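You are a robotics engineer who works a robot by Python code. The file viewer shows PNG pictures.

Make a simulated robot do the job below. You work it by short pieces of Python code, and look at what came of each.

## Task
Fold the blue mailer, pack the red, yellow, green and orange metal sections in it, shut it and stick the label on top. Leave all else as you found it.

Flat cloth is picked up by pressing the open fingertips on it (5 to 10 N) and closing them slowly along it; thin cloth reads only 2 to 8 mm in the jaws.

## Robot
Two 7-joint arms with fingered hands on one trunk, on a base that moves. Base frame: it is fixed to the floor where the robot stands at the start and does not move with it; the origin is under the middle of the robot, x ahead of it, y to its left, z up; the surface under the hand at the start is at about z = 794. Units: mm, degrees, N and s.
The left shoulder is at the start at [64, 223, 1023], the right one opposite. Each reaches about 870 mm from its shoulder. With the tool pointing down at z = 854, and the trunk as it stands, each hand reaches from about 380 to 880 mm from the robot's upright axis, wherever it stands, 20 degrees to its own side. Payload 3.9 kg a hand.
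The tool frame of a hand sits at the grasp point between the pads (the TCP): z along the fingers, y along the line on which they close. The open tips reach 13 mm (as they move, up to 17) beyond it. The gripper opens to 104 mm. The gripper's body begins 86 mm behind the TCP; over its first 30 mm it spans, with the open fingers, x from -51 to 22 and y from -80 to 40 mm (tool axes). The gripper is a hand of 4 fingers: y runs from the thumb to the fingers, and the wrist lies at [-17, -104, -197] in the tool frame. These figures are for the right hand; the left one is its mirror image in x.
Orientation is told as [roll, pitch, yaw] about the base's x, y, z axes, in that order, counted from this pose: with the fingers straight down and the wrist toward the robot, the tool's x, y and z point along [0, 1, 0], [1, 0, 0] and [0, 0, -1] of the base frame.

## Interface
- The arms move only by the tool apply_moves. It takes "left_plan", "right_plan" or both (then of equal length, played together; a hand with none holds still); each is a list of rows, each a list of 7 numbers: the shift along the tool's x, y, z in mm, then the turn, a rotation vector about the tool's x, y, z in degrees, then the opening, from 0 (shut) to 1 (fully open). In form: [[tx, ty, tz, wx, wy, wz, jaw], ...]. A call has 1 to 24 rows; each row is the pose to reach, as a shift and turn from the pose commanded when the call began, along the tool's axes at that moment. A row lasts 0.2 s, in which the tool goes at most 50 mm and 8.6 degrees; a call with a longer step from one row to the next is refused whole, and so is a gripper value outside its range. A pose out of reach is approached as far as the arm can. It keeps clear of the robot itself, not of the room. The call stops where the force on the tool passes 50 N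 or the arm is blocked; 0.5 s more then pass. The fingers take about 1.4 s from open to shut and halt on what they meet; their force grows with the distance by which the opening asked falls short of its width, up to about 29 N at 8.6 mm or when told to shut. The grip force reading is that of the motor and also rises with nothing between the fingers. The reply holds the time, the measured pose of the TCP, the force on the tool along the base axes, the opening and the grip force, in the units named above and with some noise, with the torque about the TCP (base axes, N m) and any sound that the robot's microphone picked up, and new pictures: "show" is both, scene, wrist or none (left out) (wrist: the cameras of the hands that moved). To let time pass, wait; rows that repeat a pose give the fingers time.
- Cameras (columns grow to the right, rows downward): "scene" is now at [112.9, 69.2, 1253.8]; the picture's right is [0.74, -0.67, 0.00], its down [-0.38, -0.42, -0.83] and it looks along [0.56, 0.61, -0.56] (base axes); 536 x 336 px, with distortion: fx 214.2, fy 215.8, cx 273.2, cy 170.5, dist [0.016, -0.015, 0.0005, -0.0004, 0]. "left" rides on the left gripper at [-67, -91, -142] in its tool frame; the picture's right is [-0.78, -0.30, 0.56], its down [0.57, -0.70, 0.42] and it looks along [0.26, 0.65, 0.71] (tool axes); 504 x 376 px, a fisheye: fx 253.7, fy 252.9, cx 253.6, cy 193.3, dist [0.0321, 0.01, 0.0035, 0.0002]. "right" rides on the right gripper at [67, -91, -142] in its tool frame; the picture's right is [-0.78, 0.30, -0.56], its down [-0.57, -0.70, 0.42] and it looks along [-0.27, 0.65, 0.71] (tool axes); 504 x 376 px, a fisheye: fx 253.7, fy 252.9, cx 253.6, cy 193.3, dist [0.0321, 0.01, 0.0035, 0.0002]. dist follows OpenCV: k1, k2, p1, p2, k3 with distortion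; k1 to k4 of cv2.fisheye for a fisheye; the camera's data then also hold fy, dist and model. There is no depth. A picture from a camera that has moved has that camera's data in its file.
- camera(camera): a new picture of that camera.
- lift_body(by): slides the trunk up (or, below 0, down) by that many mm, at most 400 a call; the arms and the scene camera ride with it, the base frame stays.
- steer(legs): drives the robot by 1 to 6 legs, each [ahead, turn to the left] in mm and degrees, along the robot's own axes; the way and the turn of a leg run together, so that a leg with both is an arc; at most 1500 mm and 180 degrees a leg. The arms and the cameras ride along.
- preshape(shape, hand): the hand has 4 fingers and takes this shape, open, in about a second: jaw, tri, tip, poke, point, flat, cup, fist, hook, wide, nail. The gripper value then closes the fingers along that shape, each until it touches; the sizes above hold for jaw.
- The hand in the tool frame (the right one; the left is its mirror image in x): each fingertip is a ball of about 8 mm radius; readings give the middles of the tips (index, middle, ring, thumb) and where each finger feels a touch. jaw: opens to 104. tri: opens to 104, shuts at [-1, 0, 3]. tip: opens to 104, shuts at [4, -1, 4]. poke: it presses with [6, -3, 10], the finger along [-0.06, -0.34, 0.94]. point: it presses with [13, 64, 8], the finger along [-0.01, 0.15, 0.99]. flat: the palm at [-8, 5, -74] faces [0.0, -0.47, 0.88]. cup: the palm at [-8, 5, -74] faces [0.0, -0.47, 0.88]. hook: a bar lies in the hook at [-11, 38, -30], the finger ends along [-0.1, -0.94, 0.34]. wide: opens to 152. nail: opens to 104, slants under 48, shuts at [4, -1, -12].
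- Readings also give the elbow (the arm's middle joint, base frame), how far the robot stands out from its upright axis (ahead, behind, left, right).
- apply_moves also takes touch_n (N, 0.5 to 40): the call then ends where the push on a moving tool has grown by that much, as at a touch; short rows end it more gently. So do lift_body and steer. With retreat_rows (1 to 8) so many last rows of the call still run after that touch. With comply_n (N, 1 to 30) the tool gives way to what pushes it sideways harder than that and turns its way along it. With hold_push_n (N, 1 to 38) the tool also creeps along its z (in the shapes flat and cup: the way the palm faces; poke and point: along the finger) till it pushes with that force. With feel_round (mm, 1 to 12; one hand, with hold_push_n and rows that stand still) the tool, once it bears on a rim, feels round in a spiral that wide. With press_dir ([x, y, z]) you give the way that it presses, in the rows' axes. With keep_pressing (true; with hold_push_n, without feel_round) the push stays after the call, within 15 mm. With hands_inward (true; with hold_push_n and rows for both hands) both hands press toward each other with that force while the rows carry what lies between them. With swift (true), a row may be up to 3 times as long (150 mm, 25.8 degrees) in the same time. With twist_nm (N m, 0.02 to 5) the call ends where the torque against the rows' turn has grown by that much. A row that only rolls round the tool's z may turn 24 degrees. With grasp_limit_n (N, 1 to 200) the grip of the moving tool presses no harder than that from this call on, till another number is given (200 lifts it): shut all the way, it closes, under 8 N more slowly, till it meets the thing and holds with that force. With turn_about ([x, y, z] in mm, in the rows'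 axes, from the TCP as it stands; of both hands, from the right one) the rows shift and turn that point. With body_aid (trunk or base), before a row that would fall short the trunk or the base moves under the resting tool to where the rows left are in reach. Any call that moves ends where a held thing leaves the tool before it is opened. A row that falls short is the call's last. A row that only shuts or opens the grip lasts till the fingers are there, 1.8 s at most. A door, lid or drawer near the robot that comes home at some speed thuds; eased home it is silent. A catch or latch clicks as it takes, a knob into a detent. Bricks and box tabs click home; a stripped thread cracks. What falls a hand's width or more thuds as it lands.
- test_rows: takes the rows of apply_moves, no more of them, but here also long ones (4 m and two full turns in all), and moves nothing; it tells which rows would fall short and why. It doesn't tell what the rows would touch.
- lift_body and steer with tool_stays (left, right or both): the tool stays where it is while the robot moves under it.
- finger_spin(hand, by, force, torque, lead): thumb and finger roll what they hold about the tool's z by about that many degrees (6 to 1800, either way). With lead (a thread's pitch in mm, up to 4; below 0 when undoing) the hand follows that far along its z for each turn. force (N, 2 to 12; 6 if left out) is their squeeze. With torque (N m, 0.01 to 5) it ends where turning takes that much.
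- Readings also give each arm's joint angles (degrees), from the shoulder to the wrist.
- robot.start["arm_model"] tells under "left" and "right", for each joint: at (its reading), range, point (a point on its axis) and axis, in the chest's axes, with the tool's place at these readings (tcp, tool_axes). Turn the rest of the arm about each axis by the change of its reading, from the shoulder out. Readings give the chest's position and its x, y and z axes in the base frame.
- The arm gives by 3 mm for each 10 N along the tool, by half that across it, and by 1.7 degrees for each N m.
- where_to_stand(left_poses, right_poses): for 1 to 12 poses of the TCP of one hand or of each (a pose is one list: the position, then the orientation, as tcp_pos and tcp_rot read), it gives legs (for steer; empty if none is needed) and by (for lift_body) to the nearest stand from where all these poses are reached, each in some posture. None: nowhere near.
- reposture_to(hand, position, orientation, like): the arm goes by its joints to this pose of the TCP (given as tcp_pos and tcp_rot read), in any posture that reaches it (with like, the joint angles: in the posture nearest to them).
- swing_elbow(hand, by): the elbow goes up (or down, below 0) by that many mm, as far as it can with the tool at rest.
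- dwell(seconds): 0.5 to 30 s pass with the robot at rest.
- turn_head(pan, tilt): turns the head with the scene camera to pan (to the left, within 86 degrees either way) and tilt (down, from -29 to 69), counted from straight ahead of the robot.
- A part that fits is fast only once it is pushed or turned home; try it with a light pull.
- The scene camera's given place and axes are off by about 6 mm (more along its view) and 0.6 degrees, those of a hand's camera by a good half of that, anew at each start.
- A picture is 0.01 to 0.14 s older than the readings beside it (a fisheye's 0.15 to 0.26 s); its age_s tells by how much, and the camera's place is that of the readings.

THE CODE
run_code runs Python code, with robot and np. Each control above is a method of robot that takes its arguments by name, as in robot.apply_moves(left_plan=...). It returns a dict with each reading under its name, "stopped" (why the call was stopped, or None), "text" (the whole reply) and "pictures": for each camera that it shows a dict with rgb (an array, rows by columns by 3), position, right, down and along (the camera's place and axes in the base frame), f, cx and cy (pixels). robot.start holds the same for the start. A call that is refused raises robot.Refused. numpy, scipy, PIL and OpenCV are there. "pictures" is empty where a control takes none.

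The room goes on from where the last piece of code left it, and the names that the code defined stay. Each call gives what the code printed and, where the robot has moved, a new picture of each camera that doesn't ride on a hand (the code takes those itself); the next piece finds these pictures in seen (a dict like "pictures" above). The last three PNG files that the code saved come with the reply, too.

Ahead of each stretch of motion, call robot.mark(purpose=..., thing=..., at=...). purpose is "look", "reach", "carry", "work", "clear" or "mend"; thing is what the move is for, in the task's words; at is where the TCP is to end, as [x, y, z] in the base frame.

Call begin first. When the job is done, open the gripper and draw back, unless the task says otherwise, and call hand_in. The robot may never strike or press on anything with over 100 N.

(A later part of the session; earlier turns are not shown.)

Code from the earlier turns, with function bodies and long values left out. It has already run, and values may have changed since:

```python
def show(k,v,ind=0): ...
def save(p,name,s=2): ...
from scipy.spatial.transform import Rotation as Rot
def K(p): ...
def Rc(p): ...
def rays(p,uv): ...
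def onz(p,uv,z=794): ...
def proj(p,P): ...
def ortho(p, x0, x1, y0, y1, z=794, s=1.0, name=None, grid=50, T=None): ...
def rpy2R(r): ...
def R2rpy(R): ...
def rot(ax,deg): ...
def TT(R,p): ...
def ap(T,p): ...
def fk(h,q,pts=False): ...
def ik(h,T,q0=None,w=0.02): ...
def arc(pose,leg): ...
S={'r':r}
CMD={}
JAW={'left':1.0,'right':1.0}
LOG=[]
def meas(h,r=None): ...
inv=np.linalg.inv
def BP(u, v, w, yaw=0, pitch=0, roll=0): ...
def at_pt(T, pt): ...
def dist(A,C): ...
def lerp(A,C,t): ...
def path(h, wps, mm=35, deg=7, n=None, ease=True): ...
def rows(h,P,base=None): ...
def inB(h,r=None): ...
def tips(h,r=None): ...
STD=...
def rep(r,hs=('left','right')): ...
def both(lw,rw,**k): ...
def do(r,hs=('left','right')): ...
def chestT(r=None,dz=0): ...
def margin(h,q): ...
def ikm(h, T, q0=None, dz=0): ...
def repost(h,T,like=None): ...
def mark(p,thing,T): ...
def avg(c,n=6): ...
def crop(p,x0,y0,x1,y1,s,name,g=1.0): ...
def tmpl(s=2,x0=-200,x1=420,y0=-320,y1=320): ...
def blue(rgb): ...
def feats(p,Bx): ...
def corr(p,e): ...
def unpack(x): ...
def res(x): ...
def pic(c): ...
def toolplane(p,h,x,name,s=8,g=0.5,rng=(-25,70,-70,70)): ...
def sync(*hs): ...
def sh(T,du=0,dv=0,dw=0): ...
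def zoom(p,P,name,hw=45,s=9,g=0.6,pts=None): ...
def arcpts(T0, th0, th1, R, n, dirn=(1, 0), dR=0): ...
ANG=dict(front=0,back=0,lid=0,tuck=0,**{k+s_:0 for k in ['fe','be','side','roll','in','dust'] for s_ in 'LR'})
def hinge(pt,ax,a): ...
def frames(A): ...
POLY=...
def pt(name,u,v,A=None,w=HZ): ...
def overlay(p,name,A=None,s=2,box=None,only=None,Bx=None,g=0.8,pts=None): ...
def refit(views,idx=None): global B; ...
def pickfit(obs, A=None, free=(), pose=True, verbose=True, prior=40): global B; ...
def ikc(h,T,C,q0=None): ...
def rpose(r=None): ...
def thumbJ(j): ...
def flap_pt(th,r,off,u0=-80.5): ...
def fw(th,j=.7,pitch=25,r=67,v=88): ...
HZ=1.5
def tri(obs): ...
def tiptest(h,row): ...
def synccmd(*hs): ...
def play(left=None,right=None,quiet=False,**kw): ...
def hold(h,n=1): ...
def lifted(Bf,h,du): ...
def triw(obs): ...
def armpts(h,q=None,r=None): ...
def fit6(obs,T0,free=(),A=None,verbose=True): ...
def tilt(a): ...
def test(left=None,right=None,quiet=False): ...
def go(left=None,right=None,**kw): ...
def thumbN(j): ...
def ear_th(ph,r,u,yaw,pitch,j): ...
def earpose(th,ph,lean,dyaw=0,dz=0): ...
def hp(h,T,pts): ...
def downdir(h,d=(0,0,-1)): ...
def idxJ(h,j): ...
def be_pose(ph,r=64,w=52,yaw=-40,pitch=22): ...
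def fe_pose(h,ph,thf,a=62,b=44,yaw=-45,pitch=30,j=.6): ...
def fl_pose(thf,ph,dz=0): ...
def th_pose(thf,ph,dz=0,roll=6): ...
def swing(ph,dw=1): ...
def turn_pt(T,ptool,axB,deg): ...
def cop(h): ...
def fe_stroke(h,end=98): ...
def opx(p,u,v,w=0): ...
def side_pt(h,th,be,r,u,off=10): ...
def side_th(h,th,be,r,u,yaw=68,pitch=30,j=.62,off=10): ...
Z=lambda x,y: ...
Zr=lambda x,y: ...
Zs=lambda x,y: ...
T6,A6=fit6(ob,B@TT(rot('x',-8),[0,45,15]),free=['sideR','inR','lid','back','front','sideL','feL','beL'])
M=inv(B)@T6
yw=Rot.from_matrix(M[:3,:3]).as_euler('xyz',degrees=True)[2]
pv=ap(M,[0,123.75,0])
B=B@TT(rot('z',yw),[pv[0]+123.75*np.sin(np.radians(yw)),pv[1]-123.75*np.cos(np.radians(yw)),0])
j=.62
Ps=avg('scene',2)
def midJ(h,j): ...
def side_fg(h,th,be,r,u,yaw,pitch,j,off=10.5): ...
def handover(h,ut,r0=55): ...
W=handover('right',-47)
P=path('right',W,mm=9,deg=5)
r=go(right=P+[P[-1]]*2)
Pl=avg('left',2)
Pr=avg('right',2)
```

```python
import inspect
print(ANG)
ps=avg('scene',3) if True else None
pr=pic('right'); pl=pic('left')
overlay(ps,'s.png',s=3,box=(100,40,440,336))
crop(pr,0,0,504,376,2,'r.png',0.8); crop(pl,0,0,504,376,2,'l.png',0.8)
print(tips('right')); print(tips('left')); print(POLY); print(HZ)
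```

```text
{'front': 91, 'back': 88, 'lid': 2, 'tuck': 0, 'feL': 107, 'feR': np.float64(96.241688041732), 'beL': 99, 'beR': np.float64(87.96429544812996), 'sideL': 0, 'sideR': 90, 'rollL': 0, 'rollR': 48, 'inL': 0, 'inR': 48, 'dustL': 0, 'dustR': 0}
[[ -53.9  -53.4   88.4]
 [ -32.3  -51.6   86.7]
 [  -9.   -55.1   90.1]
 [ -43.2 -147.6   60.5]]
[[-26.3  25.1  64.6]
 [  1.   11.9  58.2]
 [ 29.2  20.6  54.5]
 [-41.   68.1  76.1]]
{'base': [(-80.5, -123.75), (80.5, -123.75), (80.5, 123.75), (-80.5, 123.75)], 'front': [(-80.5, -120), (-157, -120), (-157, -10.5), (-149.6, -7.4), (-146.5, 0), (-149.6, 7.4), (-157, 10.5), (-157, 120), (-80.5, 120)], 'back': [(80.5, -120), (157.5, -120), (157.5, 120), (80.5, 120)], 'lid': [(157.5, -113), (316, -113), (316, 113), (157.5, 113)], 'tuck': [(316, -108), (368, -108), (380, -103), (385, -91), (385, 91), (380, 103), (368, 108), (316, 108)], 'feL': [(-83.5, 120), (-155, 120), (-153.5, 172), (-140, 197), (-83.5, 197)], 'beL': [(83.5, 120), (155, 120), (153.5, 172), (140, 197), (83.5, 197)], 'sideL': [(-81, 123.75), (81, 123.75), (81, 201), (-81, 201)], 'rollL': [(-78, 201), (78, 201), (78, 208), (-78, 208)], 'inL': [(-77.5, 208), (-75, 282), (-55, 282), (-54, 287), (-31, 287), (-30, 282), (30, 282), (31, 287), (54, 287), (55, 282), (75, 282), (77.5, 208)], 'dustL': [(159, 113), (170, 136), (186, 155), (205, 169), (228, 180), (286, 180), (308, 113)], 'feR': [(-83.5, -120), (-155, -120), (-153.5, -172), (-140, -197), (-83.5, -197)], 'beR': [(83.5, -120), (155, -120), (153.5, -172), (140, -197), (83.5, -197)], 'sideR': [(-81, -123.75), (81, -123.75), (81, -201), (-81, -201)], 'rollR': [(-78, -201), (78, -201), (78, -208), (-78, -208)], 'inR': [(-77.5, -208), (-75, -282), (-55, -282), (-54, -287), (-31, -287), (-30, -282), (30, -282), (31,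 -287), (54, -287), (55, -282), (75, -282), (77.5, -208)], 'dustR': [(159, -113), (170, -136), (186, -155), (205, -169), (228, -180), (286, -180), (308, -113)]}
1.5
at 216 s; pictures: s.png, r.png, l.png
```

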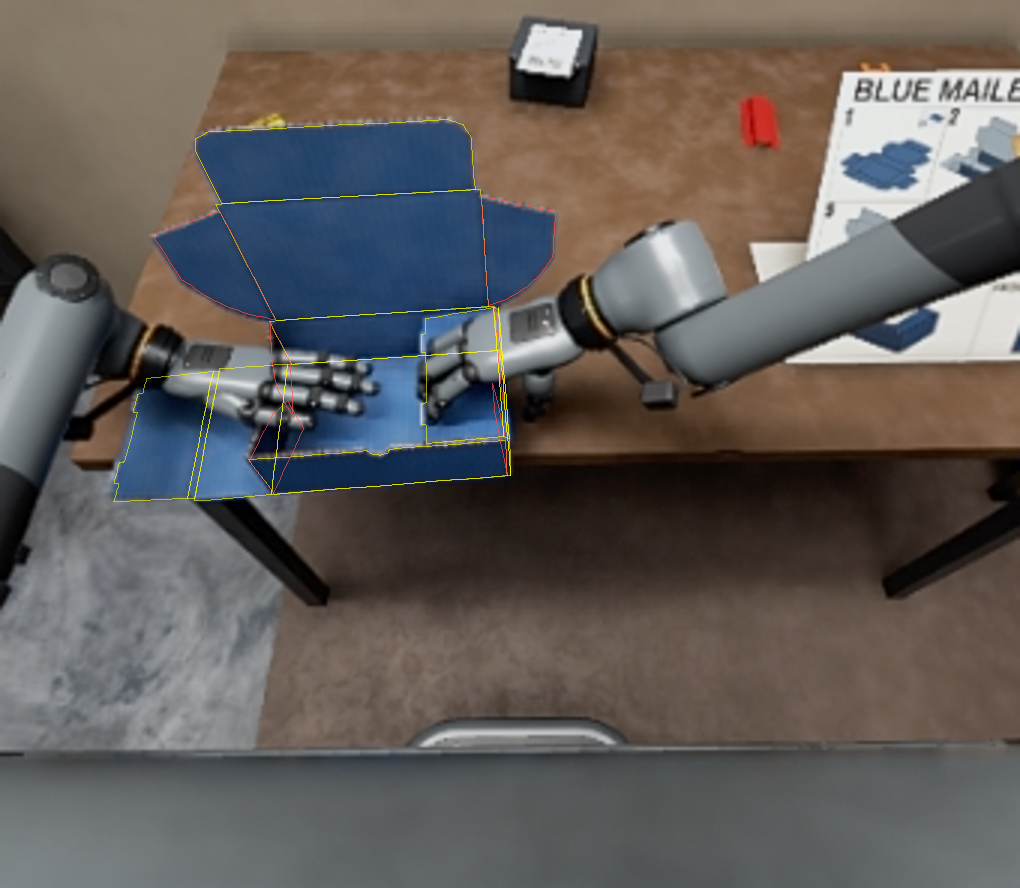

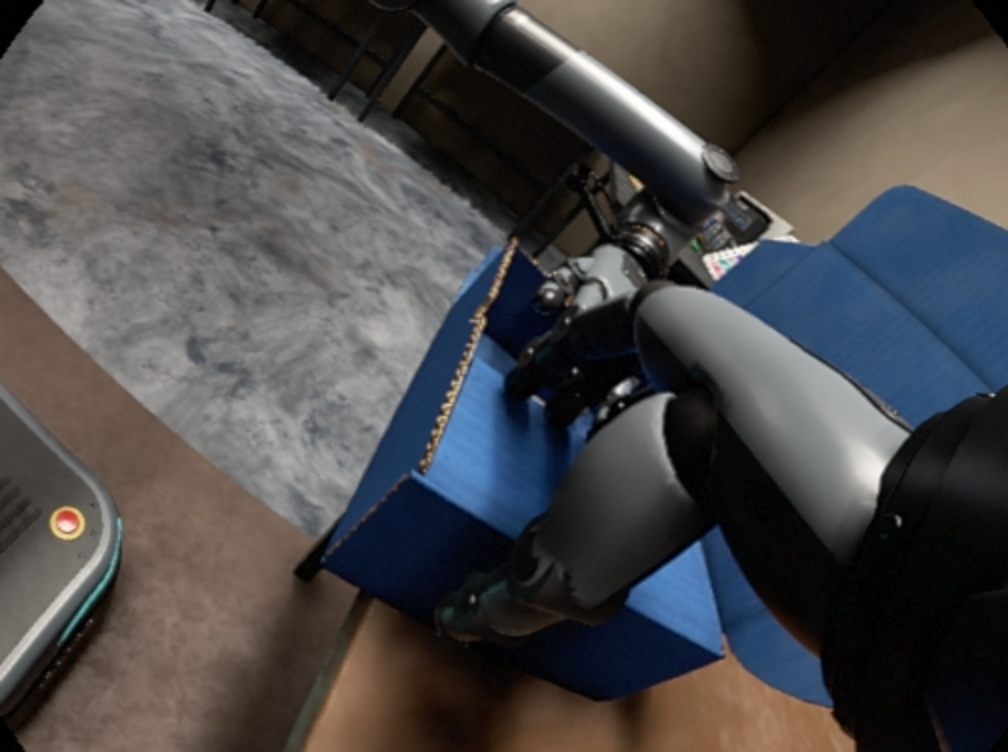

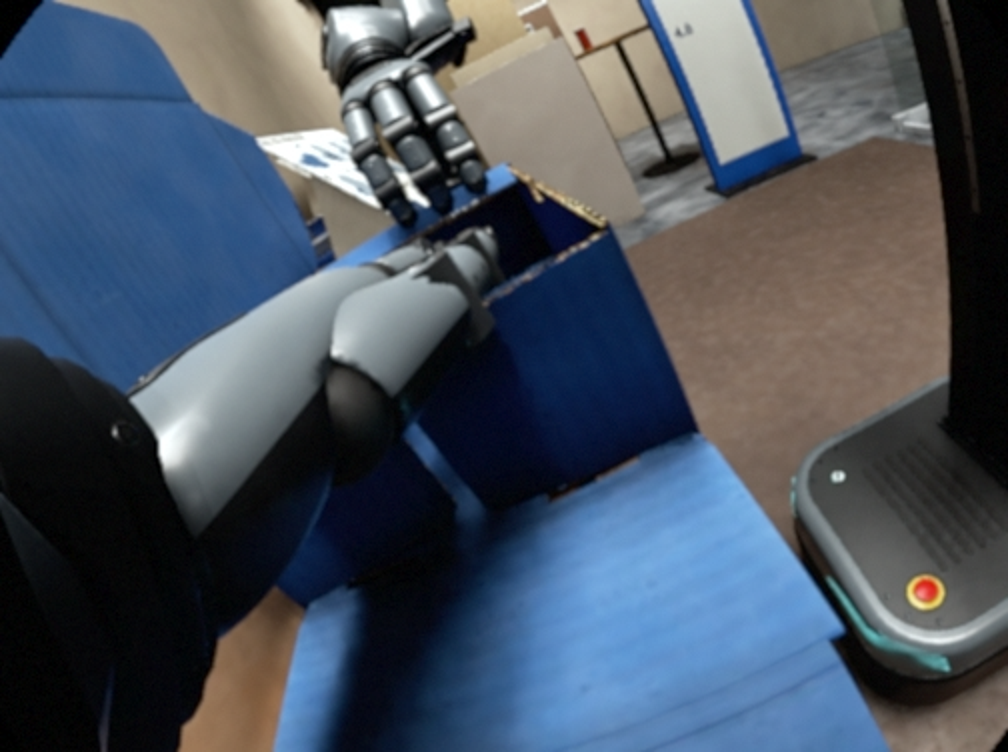

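```python
def two_pt(h,F,th_s,th_w,yaw=90):
    g=1 if h=='left' else -1
    ds=th_s-g*F[1]; dw=F[2]-th_w; d=np.hypot(ds,dw); j=max(0,(d-16.5)/103.5); p=np.degrees(np.arctan2(dw,ds))+np.degrees(1/d)
    return (at_pt(BP(*F,-g*yaw,p),midJ(h,j)),j),p
W=[]
for b,r_,ts,tw in [(110,62,141,56),(125,60,137,48),(140,58,135.5,39),(153,55,135,31),(163,53,134.5,27)]:
    F=side_pt('right',90,b,r_,-32,10)
    w_,p=two_pt('right',F,ts,tw); W.append(w_); print(b,np.round(F),round(p),round(w_[1],2))
P=path('right',W,mm=14,deg=5); print(len(P)); print(test(right=P))
```

```text
110 [-32. -56.  71.] 11 0.67
125 [-32. -63.  56.] 7 0.56
140 [-32. -72.  43.] 5 0.45
153 [-32. -83.  36.] 7 0.34
163 [-32. -92.  32.] 8 0.26
5
test 5 ['every row is in reach']
True
at 216 s; pictures: scene
```

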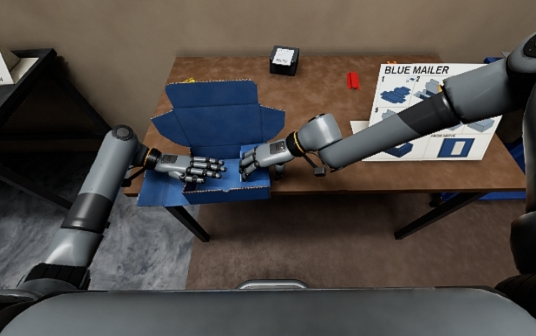

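```python
P=path('right',W,n=9)
mark('work','blue mailer: right inner wall',P[-1][0])
r=go(right=P,touch_n=14); print(tips('right')); rep(r,('left',))
print([l for l in r['text'].split('\n') if 'touch' in l or 'sound' in l])
ps=pic('scene'); pr=pic('right'); pl=pic('left')
ANG.update(rollR=81,inR=81)
overlay(ps,'s.png',s=4,box=(130,100,330,230))
crop(pr,0,0,504,376,2,'r.png',0.7); crop(pl,0,0,504,376,2,'l.png',0.7)
```

```text
t 217.8 stopped: stopped in row 4 (right hand): the force on the tool changed by as much as was asked; the commanded pose now lies on the row's line, as far along as the tool got
  > left_still pressing with: 23
  > left_touch: [-, -, -, [-28.1, 13.2, -61.9]]
  > right_touch: [[9.9, 21.0, 8.0], [-11.4, 26.1, 11.8], [-33.8, 21.6, 8.4], [-0.3, -20.1, 3.2]]
  > right joints allow a turn about the tool's z of: [140.0, -140.0]
  > stopped in row 4 (right hand): the force on the tool changed by as much as was asked; the commanded pose now lies on the row's line, as far along as the tool got
  right B [ -40.4 -106.2   66.3] [-0.3 -8.9 89.7] F [-1.3 -3.2 -0.4] M [6. 1. 2.] w 39.8 gf 8.7 err [2.1 0.2] q [  96   45 -130  110   37   13   38]
[[ -49.2  -80.4   67.2]
 [ -29.   -77.8   67. ]
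 [  -8.3  -82.1   69.1]
 [ -40.3 -133.2   60.4]]
t 217.8 stopped: stopped in row 4 (right hand): the force on the tool changed by as much as was asked; the commanded pose now lies on the row's line, as far along as the tool got
  > left_still pressing with: 23
  > left_touch: [-, -, -, [-28.1, 13.2, -61.9]]
  > right_touch: [[9.9, 21.0, 8.0], [-11.4, 26.1, 11.8], [-33.8, 21.6, 8.4], [-0.3, -20.1, 3.2]]
  > right joints allow a turn about the tool's z of: [140.0, -140.0]
  > stopped in row 4 (right hand): the force on the tool changed by as much as was asked; the commanded pose now lies on the row's line, as far along as the tool got
  left B [-16.9 103.5   5.4] [-12.2 -21.4 -87.9] F [ 1.3  0.3 22.4] M [20. 10. -1.] w 96.1 gf 0.0 err [8.7 0.3] q [  8  34  -3  88  95 -94 -74]
['left_touch: [-, -, -, [-28.1, 13.2, -61.9]]', 'right_touch: [[9.9, 21.0, 8.0], [-11.4, 26.1, 11.8], [-33.8, 21.6, 8.4], [-0.3, -20.1, 3.2]]']
at 218 s; pictures: scene, s.png, r.png, l.png
```

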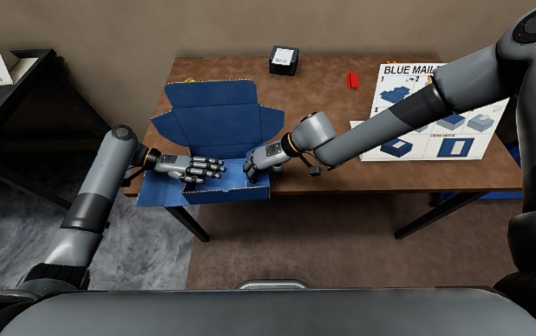

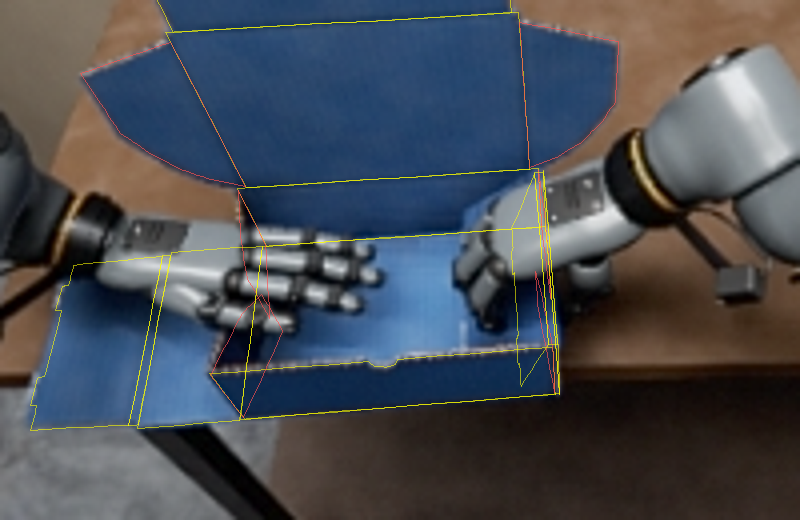

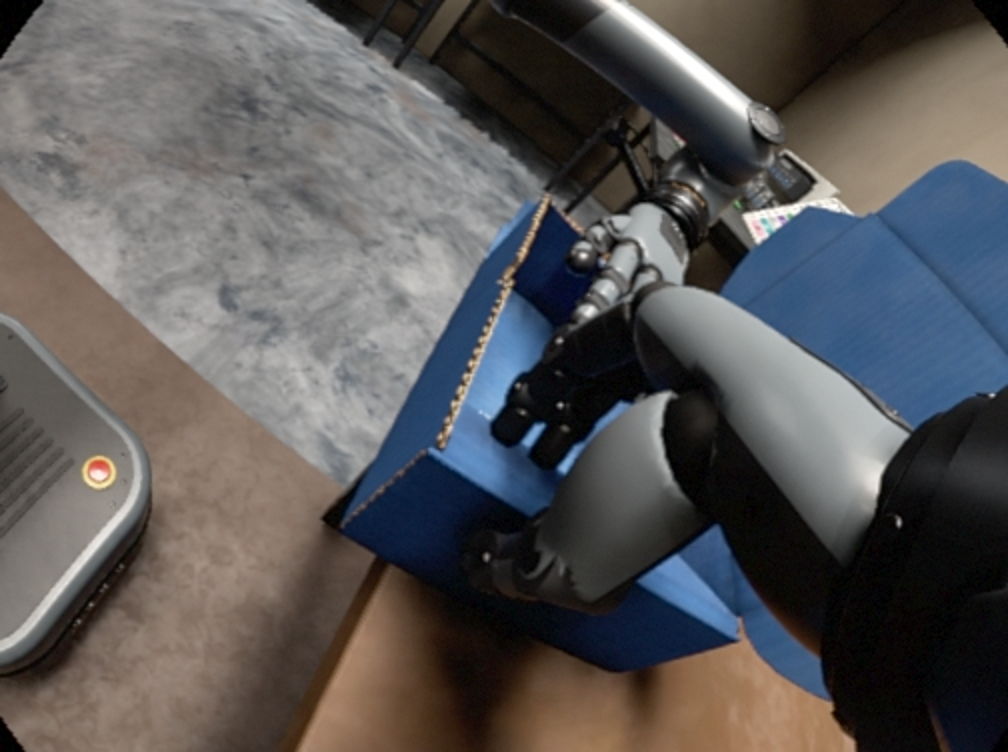

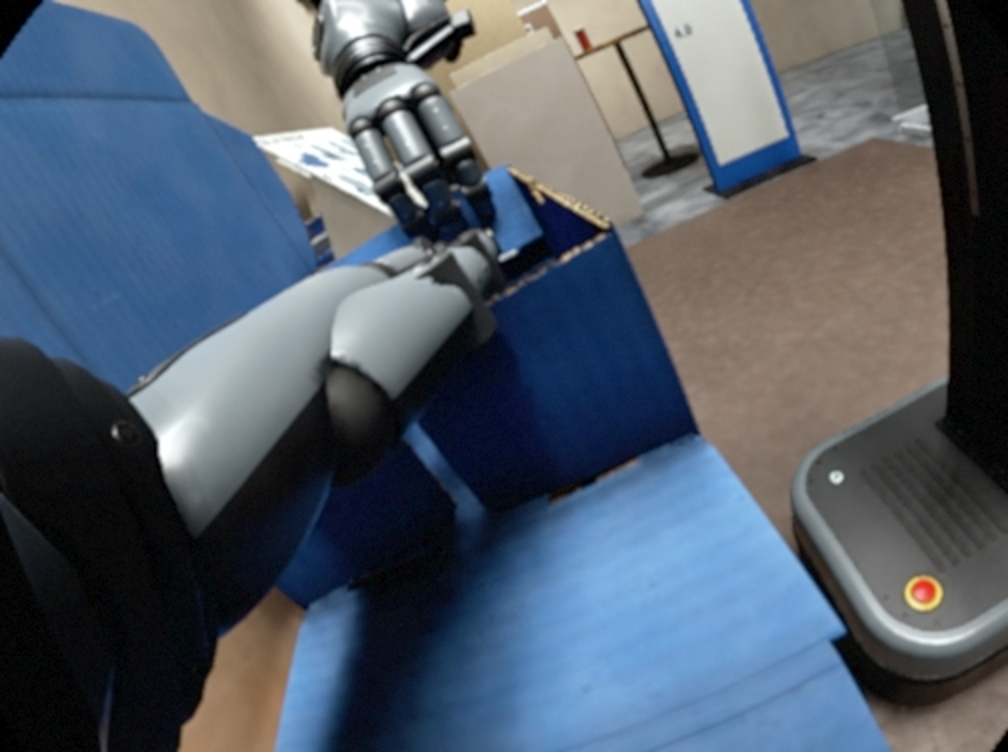

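```python
JAW['right']=0.39
W=[]
for b,r_,ts,tw in [(134,46,135,46),(148,51,134.5,34),(163,53,134.5,27)]:
    F=side_pt('right',90,b,r_,-30,10)
    w_,p=two_pt('right',F,ts,tw); W.append(w_); print(b,np.round(F),round(p),round(w_[1],2))
P=path('right',W,n=8)
r=go(right=P); print(tips('right')); rep(r,('left',))
ps=pic('scene'); pr=pic('right'); pl=pic('left')
overlay(ps,'s.png',s=4,box=(130,100,330,230))
crop(pr,0,0,504,376,2,'r.png',0.7); crop(pl,150,30,380,230,4,'l.png',0.6)
```

```text
134 [-30. -77.  57.] 11 0.41
148 [-30. -82.  43.] 10 0.36
163 [-30. -92.  32.] 8 0.26
t 220.1 stopped: None
  > left_still pressing with: 23
  > left_touch: [-, -, -, [-27.3, 15.1, -63.1]]
  > right_touch: [[8.3, 13.7, 3.8], -, -, [-0.7, -10.9, 2.1]]
  > right joints allow a turn about the tool's z of: [150.0, -150.0]
  right B [ -40.8 -113.5   33.8] [ 0.2 -8.  89.9] F [-1.3 -3.2  2.5] M [-2.  2.  0.] w 29.0 gf 12.5 err [0.8 0.2] q [  93   43 -131  106   37   14   36]
[[ -48.6  -93.3   32.6]
 [ -30.2  -91.6   33.9]
 [ -10.4  -93.3   36.8]
 [ -40.8 -130.3   30.5]]
t 220.1 stopped: None
  > left_still pressing with: 23
  > left_touch: [-, -, -, [-27.3, 15.1, -63.1]]
  > right_touch: [[8.3, 13.7, 3.8], -, -, [-0.7, -10.9, 2.1]]
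  > right joints allow a turn about the tool's z of: [150.0, -150.0]
  left B [-17.5 103.5   5.3] [-12.  -21.5 -88.1] F [-0.   0.2 24.6] M [20. 11.  2.] w 96.1 gf 0.0 err [8.5 0.4] q [  8  34  -3  88  95 -94 -74]
at 221 s; pictures: scene, s.png, r.png, l.png
```

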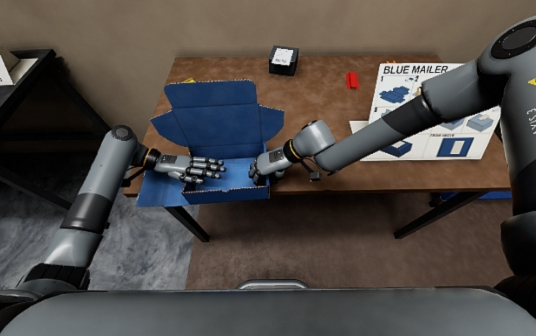

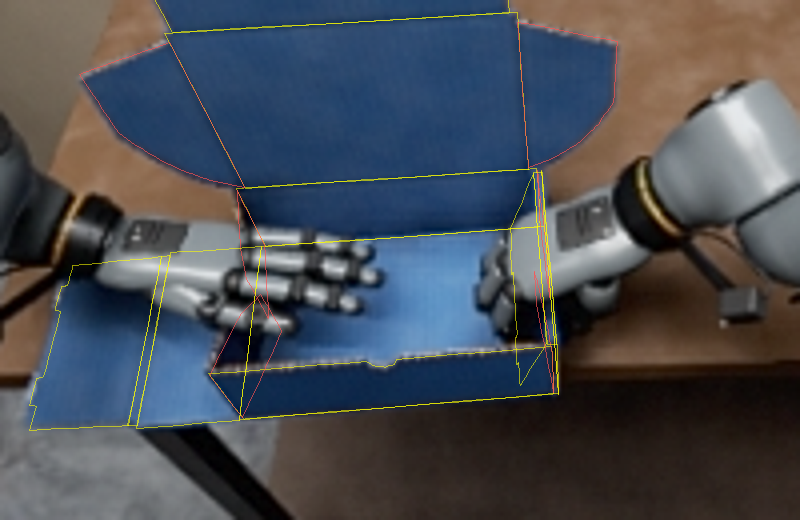

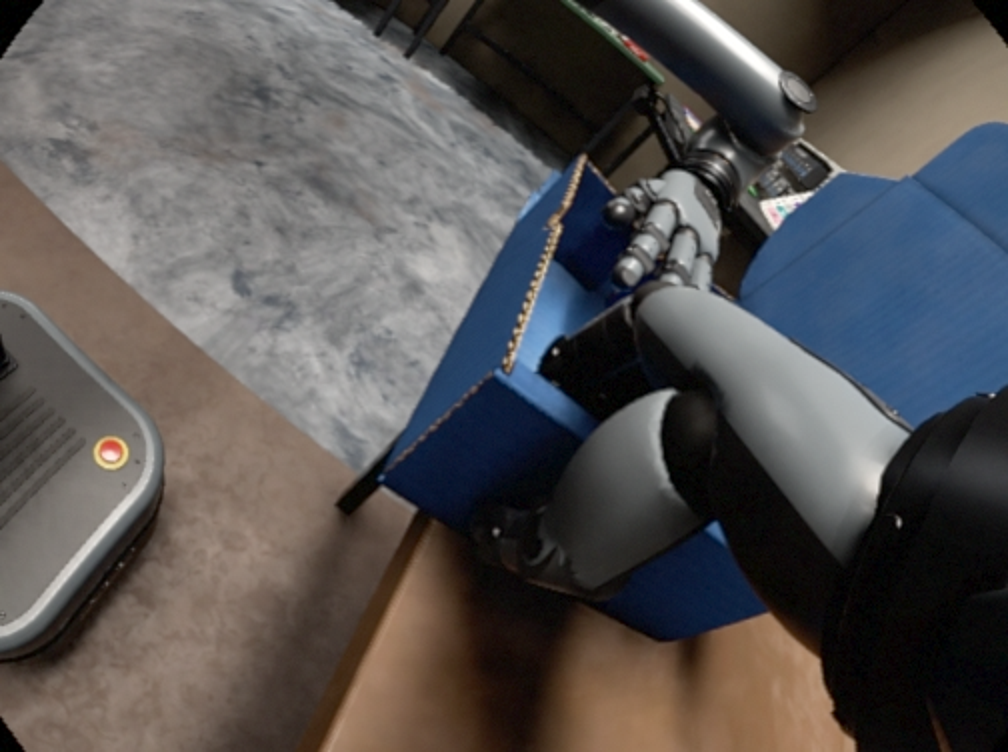

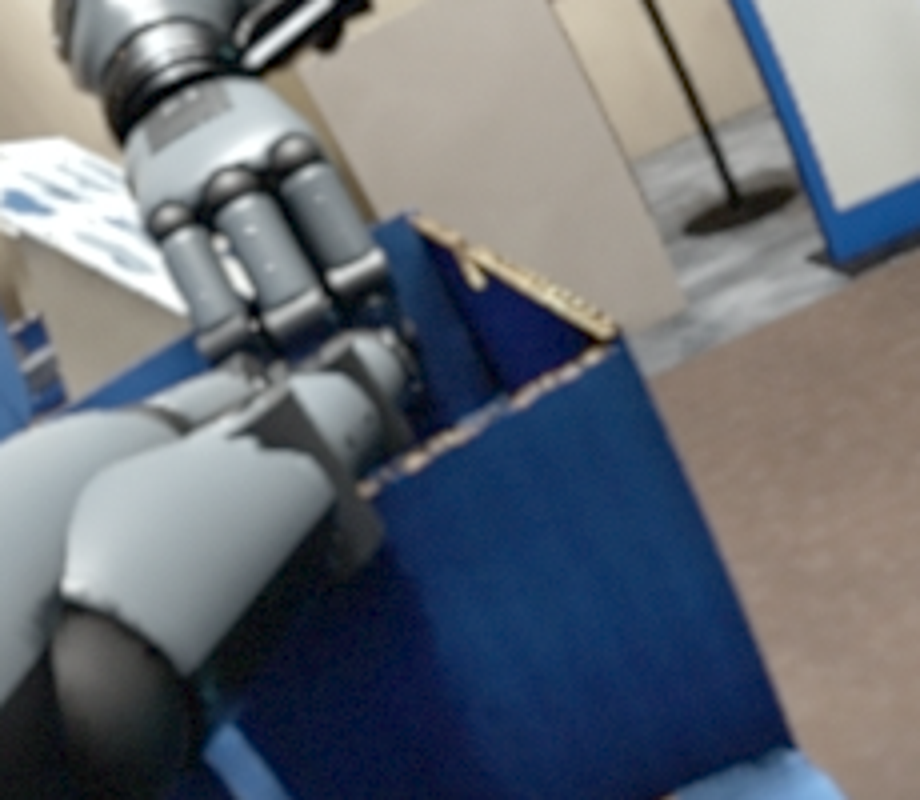

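```python
T=BP(-41,-119.5,29,90,2)
P=path('right',[(T,0.05)],n=6,ease=False)+[(T,0.02)]*2
r=go(right=P); print(tips('right')); rep(r,('left',))
ps=pic('scene'); pr=pic('right'); pl=pic('left')
ANG.update(rollR=90,inR=90)
overlay(ps,'s.png',s=4,box=(130,100,330,230))
crop(pr,0,0,504,376,2,'r.png',0.7); crop(pl,150,30,380,230,4,'l.png',0.6)
```

```text
t 222.8 stopped: None
  > left_mean force: [0.18, 0.87, 24.03]
  > left_still pressing with: 23
  > left_touch: [-, -, -, [-26.8, 15.5, -63.0]]
  > right_mean force: [1.22, -5.11, 5.27]
  > right_touch: [[7.9, 5.9, 2.3], [-11.4, 5.7, 1.8], [-30.0, 5.8, -1.4], [-0.8, -3.9, 1.7]]
  > right joints allow a turn about the tool's z of: [170.0, -140.0]
  right B [ -39.4 -120.1   29.2] [-0.3 -2.  90.1] F [ 0.3 -5.1  5. ] M [2. 2. 2.] w 10.9 gf 28.8 err [1.7 0.3] q [  98   40 -135  107   37   11   40]
[[ -47.5 -109.    27.2]
 [ -28.7 -109.2   28.1]
 [  -9.6 -108.1   29.9]
 [ -38.1 -129.2   28.3]]
t 222.8 stopped: None
  > left_mean force: [0.18, 0.87, 24.03]
  > left_still pressing with: 23
  > left_touch: [-, -, -, [-26.8, 15.5, -63.0]]
  > right_mean force: [1.22, -5.11, 5.27]
  > right_touch: [[7.9, 5.9, 2.3], [-11.4, 5.7, 1.8], [-30.0, 5.8, -1.4], [-0.8, -3.9, 1.7]]
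  > right joints allow a turn about the tool's z of: [170.0, -140.0]
  left B [-17.5 103.5   5.3] [-12.  -21.5 -88. ] F [-0.  -0.3 23.8] M [19. 11.  6.] w 96.1 gf 0.0 err [8.5 0.4] q [  8  34  -3  88  95 -94 -74]
at 223 s; pictures: scene, s.png, r.png, l.png
```

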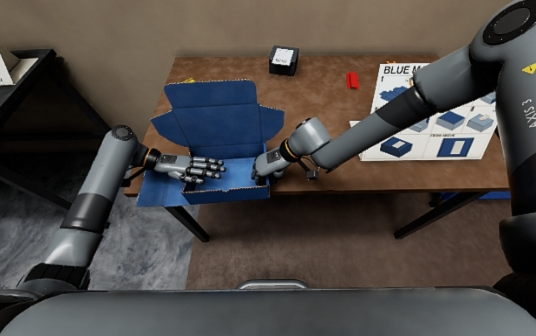

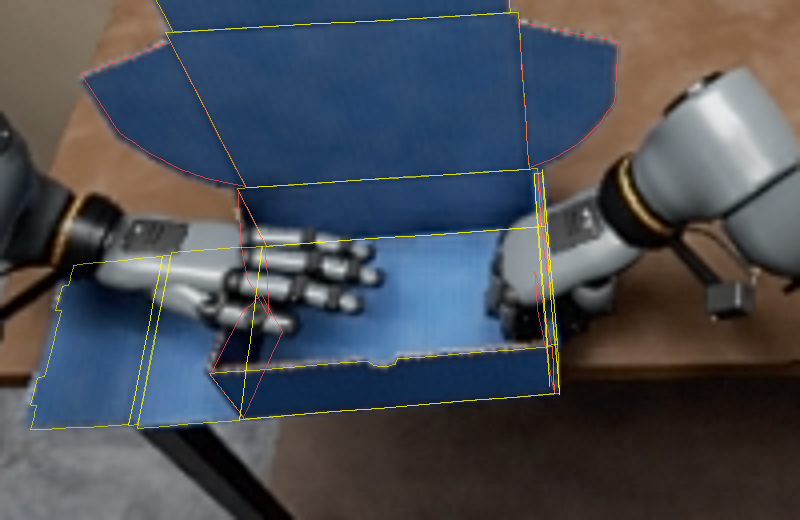

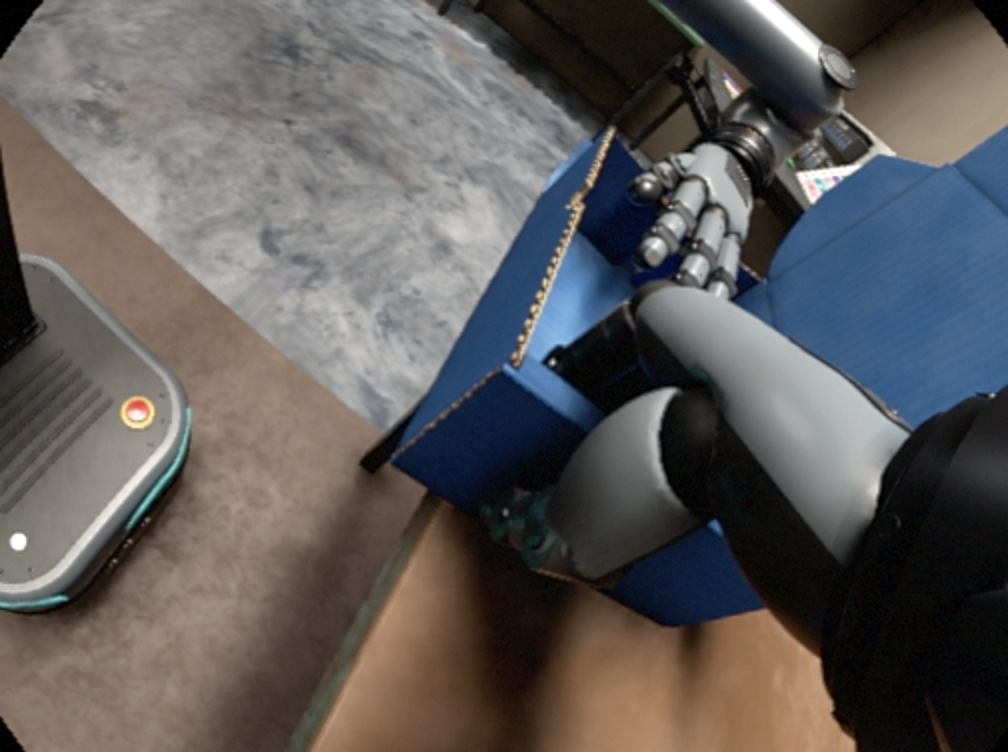

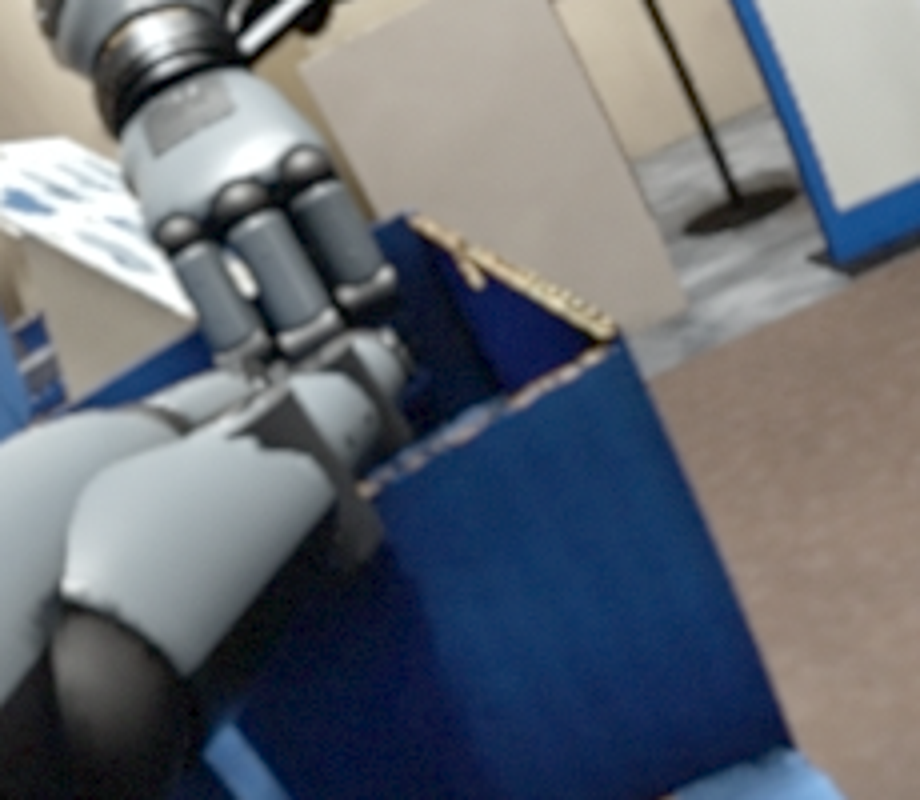

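```python
print(LOG[-1]); print(STD); print(S['r'].keys())
print([l for t in LOG for l in t.split('\n') if 'sound' in l.lower() or 'click' in l.lower()])
```

```text
clock: 222.8
left_tcp_pos: [309.4, 526.6, 798.2]
left_tcp_rot: [-12.0, -21.5, -64.5]
left_ft_force: [0.1, -0.3, 23.8]
left_mean force: [0.18, 0.87, 24.03]
left_still pressing with: 23
left_moment: [0.13, 0.18, 0.06]
left_grip_width: 96.1
left_finger_force: 0.0
left_shape: flat
left_fingertips: [[-17.3, 94.8, -23.8], [11.3, 105.6, -18.5], [39.3, 97.0, -23.8], [-37.8, 57.3, -47.5]]
left_touch: [-, -, -, [-26.8, 15.5, -63.0]]
left_joint angles: [8.2, 34.5, -2.8, 87.8, 94.7, -93.5, -73.7]
left_elbow: [-28.8, 564.5, 982.0]
right_tcp_pos: [378.6, 312.8, 822.1]
right_tcp_rot: [-0.3, -2.0, 113.6]
right_ft_force: [2.3, -4.6, 5.0]
right_mean force: [1.22, -5.11, 5.27]
right_moment: [0.01, 0.03, 0.02]
right_grip_width: 10.9
right_finger_force: 28.8
right_shape: jaw
right_fingertips: [[8.1, 11.0, 2.3], [-10.7, 10.8, 1.5], [-29.9, 12.0, -0.2], [-1.3, -9.1, 0.6]]
right_touch: [[7.9, 5.9, 2.3], [-11.4, 5.7, 1.8], [-30.0, 5.8, -1.4], [-0.8, -3.9, 1.7]]
right_joint angles: [97.7, 39.7, -134.6, 106.7, 37.2, 11.0, 39.6]
right_elbow: [407.2, -5.3, 1278.8]
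right joints allow a turn about the tool's z of: [170.0, -140.0]
trunk travel left (down, up): [-667.0, 273.0]
robot x, y, heading: [-36.6, 151.2, 19.1]
stands out: [529.0, 236.0, 459.0, 372.0]
chest position: [-38.0, 153.3, 1217.8]
chest axes: [[0.9445, 0.3284, 0.0025], [-0.3284, 0.9445, 0.0019], [-0.0018, -0.0026, 1.0]]
head pan, tilt: [0.0, 58.0]
('clock', '_tcp_', '_ft_force', '_moment', '_grip_width', '_finger_force', '_shape', '_fingertips', '_joint angles', '_elbow', 'trunk travel', 'robot x', 'stands out', 'chest ', 'head pan')
dict_keys(['stopped', 'text', 'clock', 'left_tcp_pos', 'left_tcp_rot', 'left_ft_force', 'left_mean force', 'left_still pressing with', 'left_moment', 'left_grip_width', 'left_finger_force', 'left_shape', 'left_fingertips', 'left_touch', 'left_joint angles', 'left_elbow', 'right_tcp_pos', 'right_tcp_rot', 'right_ft_force', 'right_mean force', 'right_moment', 'right_grip_width', 'right_finger_force', 'right_shape', 'right_fingertips', 'right_touch', 'right_joint angles', 'right_elbow', "right joints allow a turn about the tool's z of", 'trunk travel left (down, up)', 'robot x, y, heading', 'stands out', 'chest position', 'chest axes', 'head pan, tilt', 'pictures'])
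[]
at 223 s; pictures: none, as the robot has not moved
```

```python
pr=avg('right',4); pl=avg('left',4); ps=avg('scene',4)
crop(pr,190,130,340,290,6,'r.png',0.6)
overlay(pr,'r2.png',s=6,box=(190,130,340,290),only=['sideR','rollR','inR','front'],g=0.6)
overlay(pl,'l.png',s=8,box=(200,60,320,170),only=['sideR','rollR','inR','front'],g=0.5)
```

```text
at 223 s; pictures: r.png, r2.png, l.png
```

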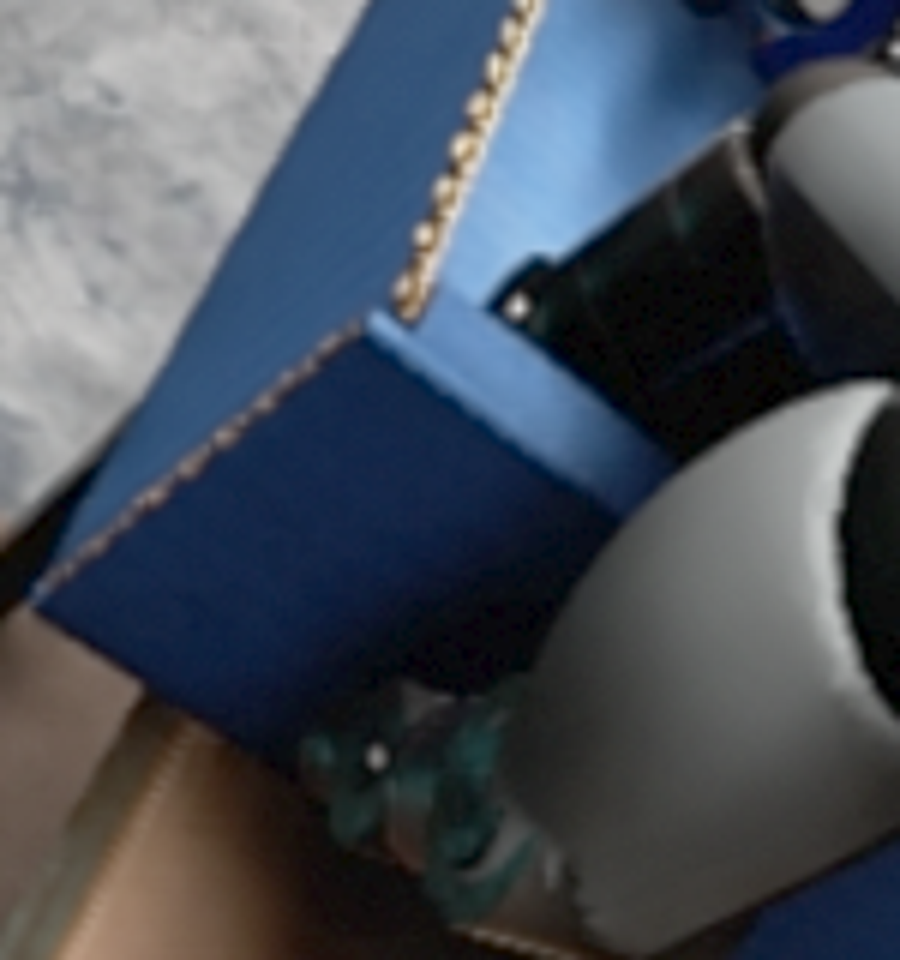

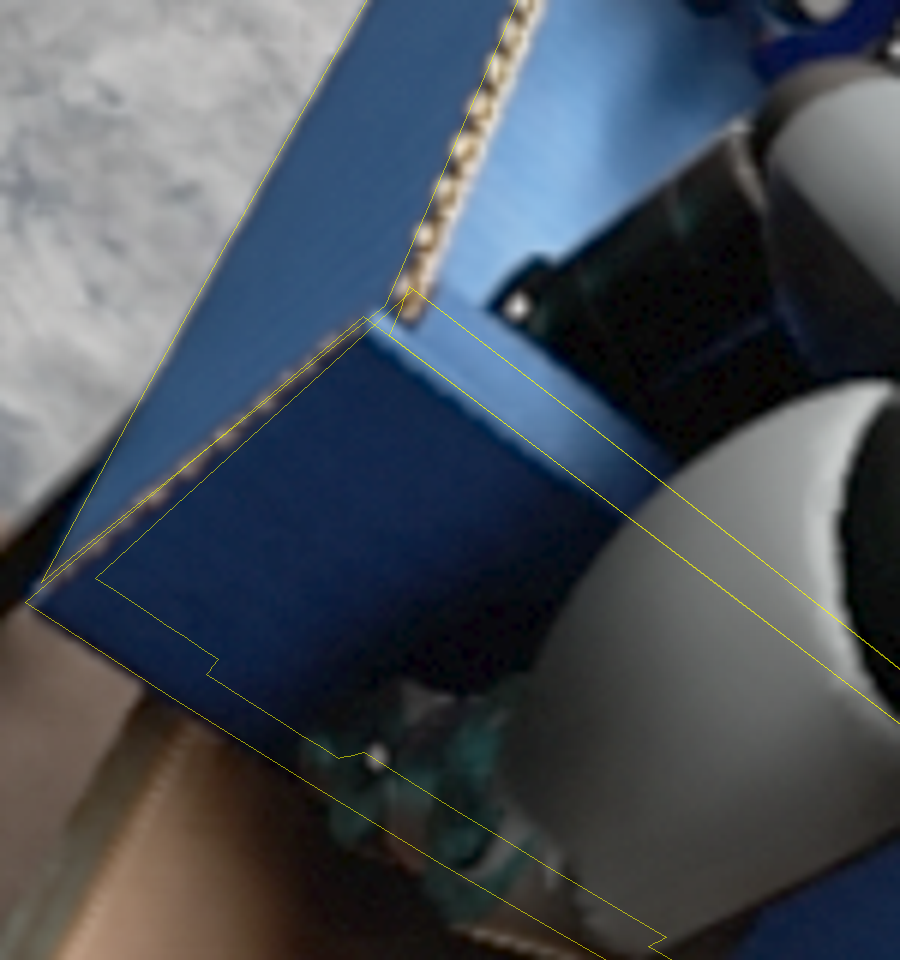

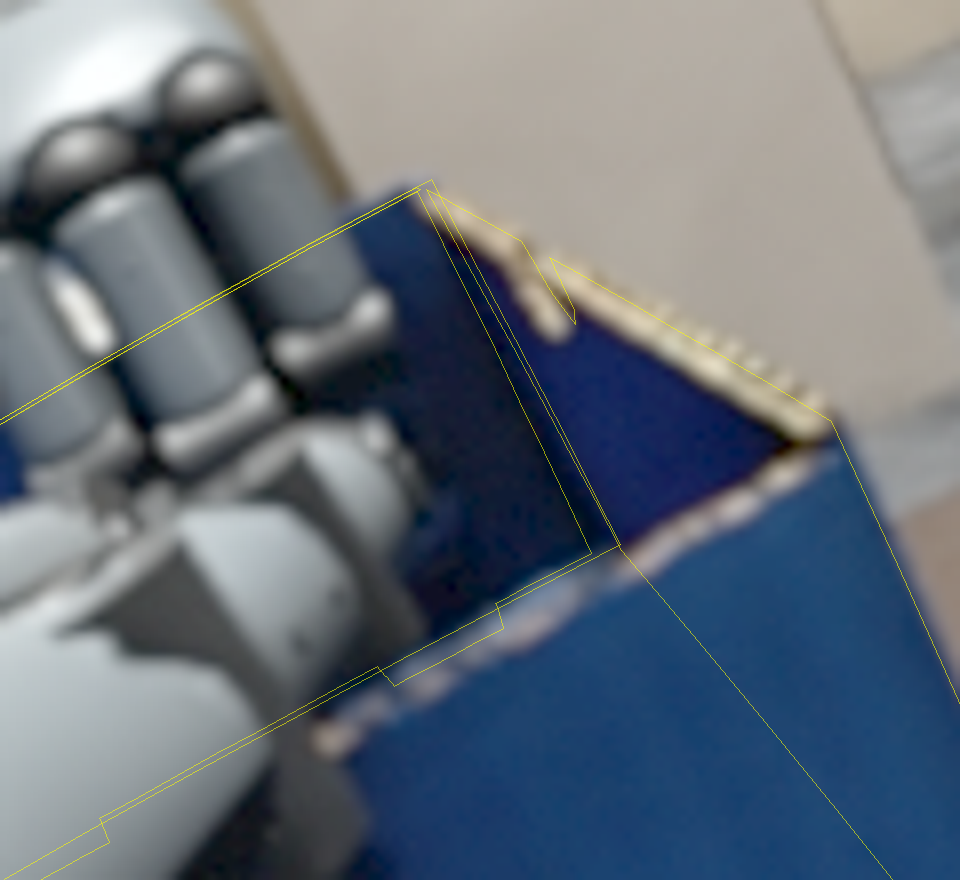

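```python
T=turn_pt(CMD['right'],np.array([0,-9,1.]),'x',-8)
print(np.round(R2rpy((inv(B)@T)[:3,:3]),1), (inv(B)@T)[:3,3])
P=path('right',[(T,0.02)],n=5,ease=False)+[(T,0.02)]*3
r=go(right=P,hold_push_n=18); print(tips('right')); rep(r,('left',))
pr=avg('right',2)
overlay(pr,'r2.png',s=6,box=(190,130,340,290),only=['sideR','rollR','inR','front'],g=0.6)
```

```text
[ 0.  6. 90.] [ -41.  -119.4   27.7]
t 224.6 stopped: None
  > left_mean force: [1.19, 1.48, 22.48]
  > left_still pressing with: 23
  > left_touch: [-, -, -, [-27.3, 14.6, -62.9]]
  > right_mean force: [-0.31, -7.6, 18.61]
  > right_touch: [[8.4, 5.1, 1.7], [-11.0, 4.8, 2.3], [-29.4, 5.3, -1.4], [-1.4, -5.3, 0.6]]
  > right joints allow a turn about the tool's z of: [170.0, -130.0]
  right B [ -40.6 -119.9   30. ] [-0.3  5.8 89.7] F [-3.3 -7.3 18.6] M [ 7.  2. -2.] w 10.8 gf 29.4 err [7.9 0.5] q [ 105   32 -140  106   40    9   46]
[[ -48.2 -111.    26.8]
 [ -29.5 -110.    27.4]
 [ -10.8 -108.6   30. ]
 [ -39.5 -130.3   29.6]]
t 224.6 stopped: None
  > left_mean force: [1.19, 1.48, 22.48]
  > left_still pressing with: 23
  > left_touch: [-, -, -, [-27.3, 14.6, -62.9]]
  > right_mean force: [-0.31, -7.6, 18.61]
  > right_touch: [[8.4, 5.1, 1.7], [-11.0, 4.8, 2.3], [-29.4, 5.3, -1.4], [-1.4, -5.3, 0.6]]
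  > right joints allow a turn about the tool's z of: [170.0, -130.0]
  left B [-18.2 102.6   5.4] [-12.2 -21.4 -87.8] F [ 2.2  1.  22.4] M [22. 23. -1.] w 96.1 gf 0.1 err [8.7 0.2] q [  8  34  -3  88  95 -94 -74]
at 225 s; pictures: scene, r2.png
```

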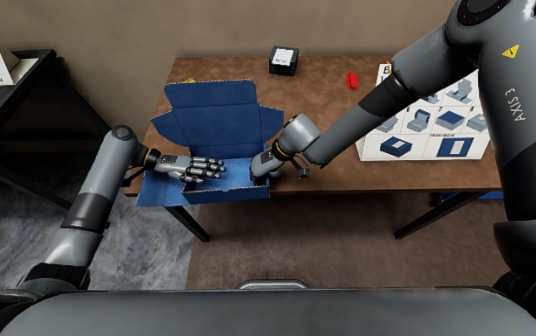

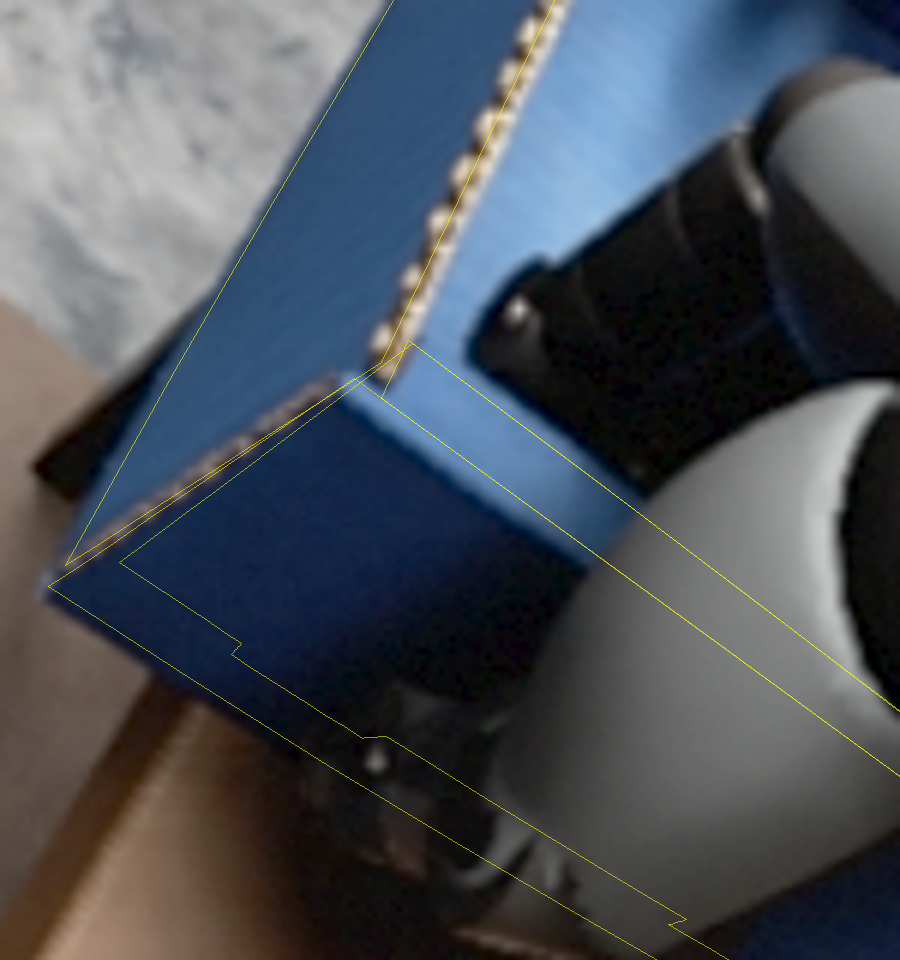

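```python
M=meas('right'); print((inv(B)@CMD['right'])[:3,3])
T=BP(-40.6,-120,18,90,-4)
P=path('right',[(T,0.0)],n=6,ease=False)+[(T,0.0)]*2
r=go(right=P,grasp_limit_n=8); print(tips('right')); rep(r,('left',))
pr=avg('right',2)
overlay(pr,'r2.png',s=6,box=(190,130,340,290),only=['sideR','rollR','inR','front'],g=0.6)
```

```text
[ -40.8 -119.1   22.1]
t 226.3 stopped: None
  > left_mean force: [-0.32, 0.61, 23.61]
  > left_still pressing with: 23
  > left_touch: [-, -, -, [-26.3, 14.0, -62.3]]
  > right_mean force: [0.87, -1.8, 6.55]
  > right_touch: [[8.3, 5.4, 3.6], [-10.9, 5.1, 3.2], [-30.4, 4.8, -0.5], [-0.1, -4.1, 0.6]]
  > right joints allow a turn about the tool's z of: [170.0, -140.0]
  right B [ -40.1 -121.2   20.3] [-0.1  3.8 90.1] F [ 1.2 -1.8  6.5] M [ 2. -1.  2.] w 12.1 gf 8.0 err [2.6 0.2] q [ 102   34 -138  105   39    9   44]
[[ -48.1 -110.8   16.8]
 [ -29.  -109.6   17.4]
 [ -10.3 -110.4   19.7]
 [ -40.5 -131.9   19. ]]
t 226.3 stopped: None
  > left_mean force: [-0.32, 0.61, 23.61]
  > left_still pressing with: 23
  > left_touch: [-, -, -, [-26.3, 14.0, -62.3]]
  > right_mean force: [0.87, -1.8, 6.55]
  > right_touch: [[8.3, 5.4, 3.6], [-10.9, 5.1, 3.2], [-30.4, 4.8, -0.5], [-0.1, -4.1, 0.6]]
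  > right joints allow a turn about the tool's z of: [170.0, -140.0]
  left B [-17.5 103.5   5.4] [-12.1 -21.4 -87.9] F [ 0.2  0.8 23.4] M [20. 10.  1.] w 96.1 gf 0.1 err [8.6 0.3] q [  8  34  -3  88  95 -94 -74]
at 226 s; pictures: scene, r2.png
```

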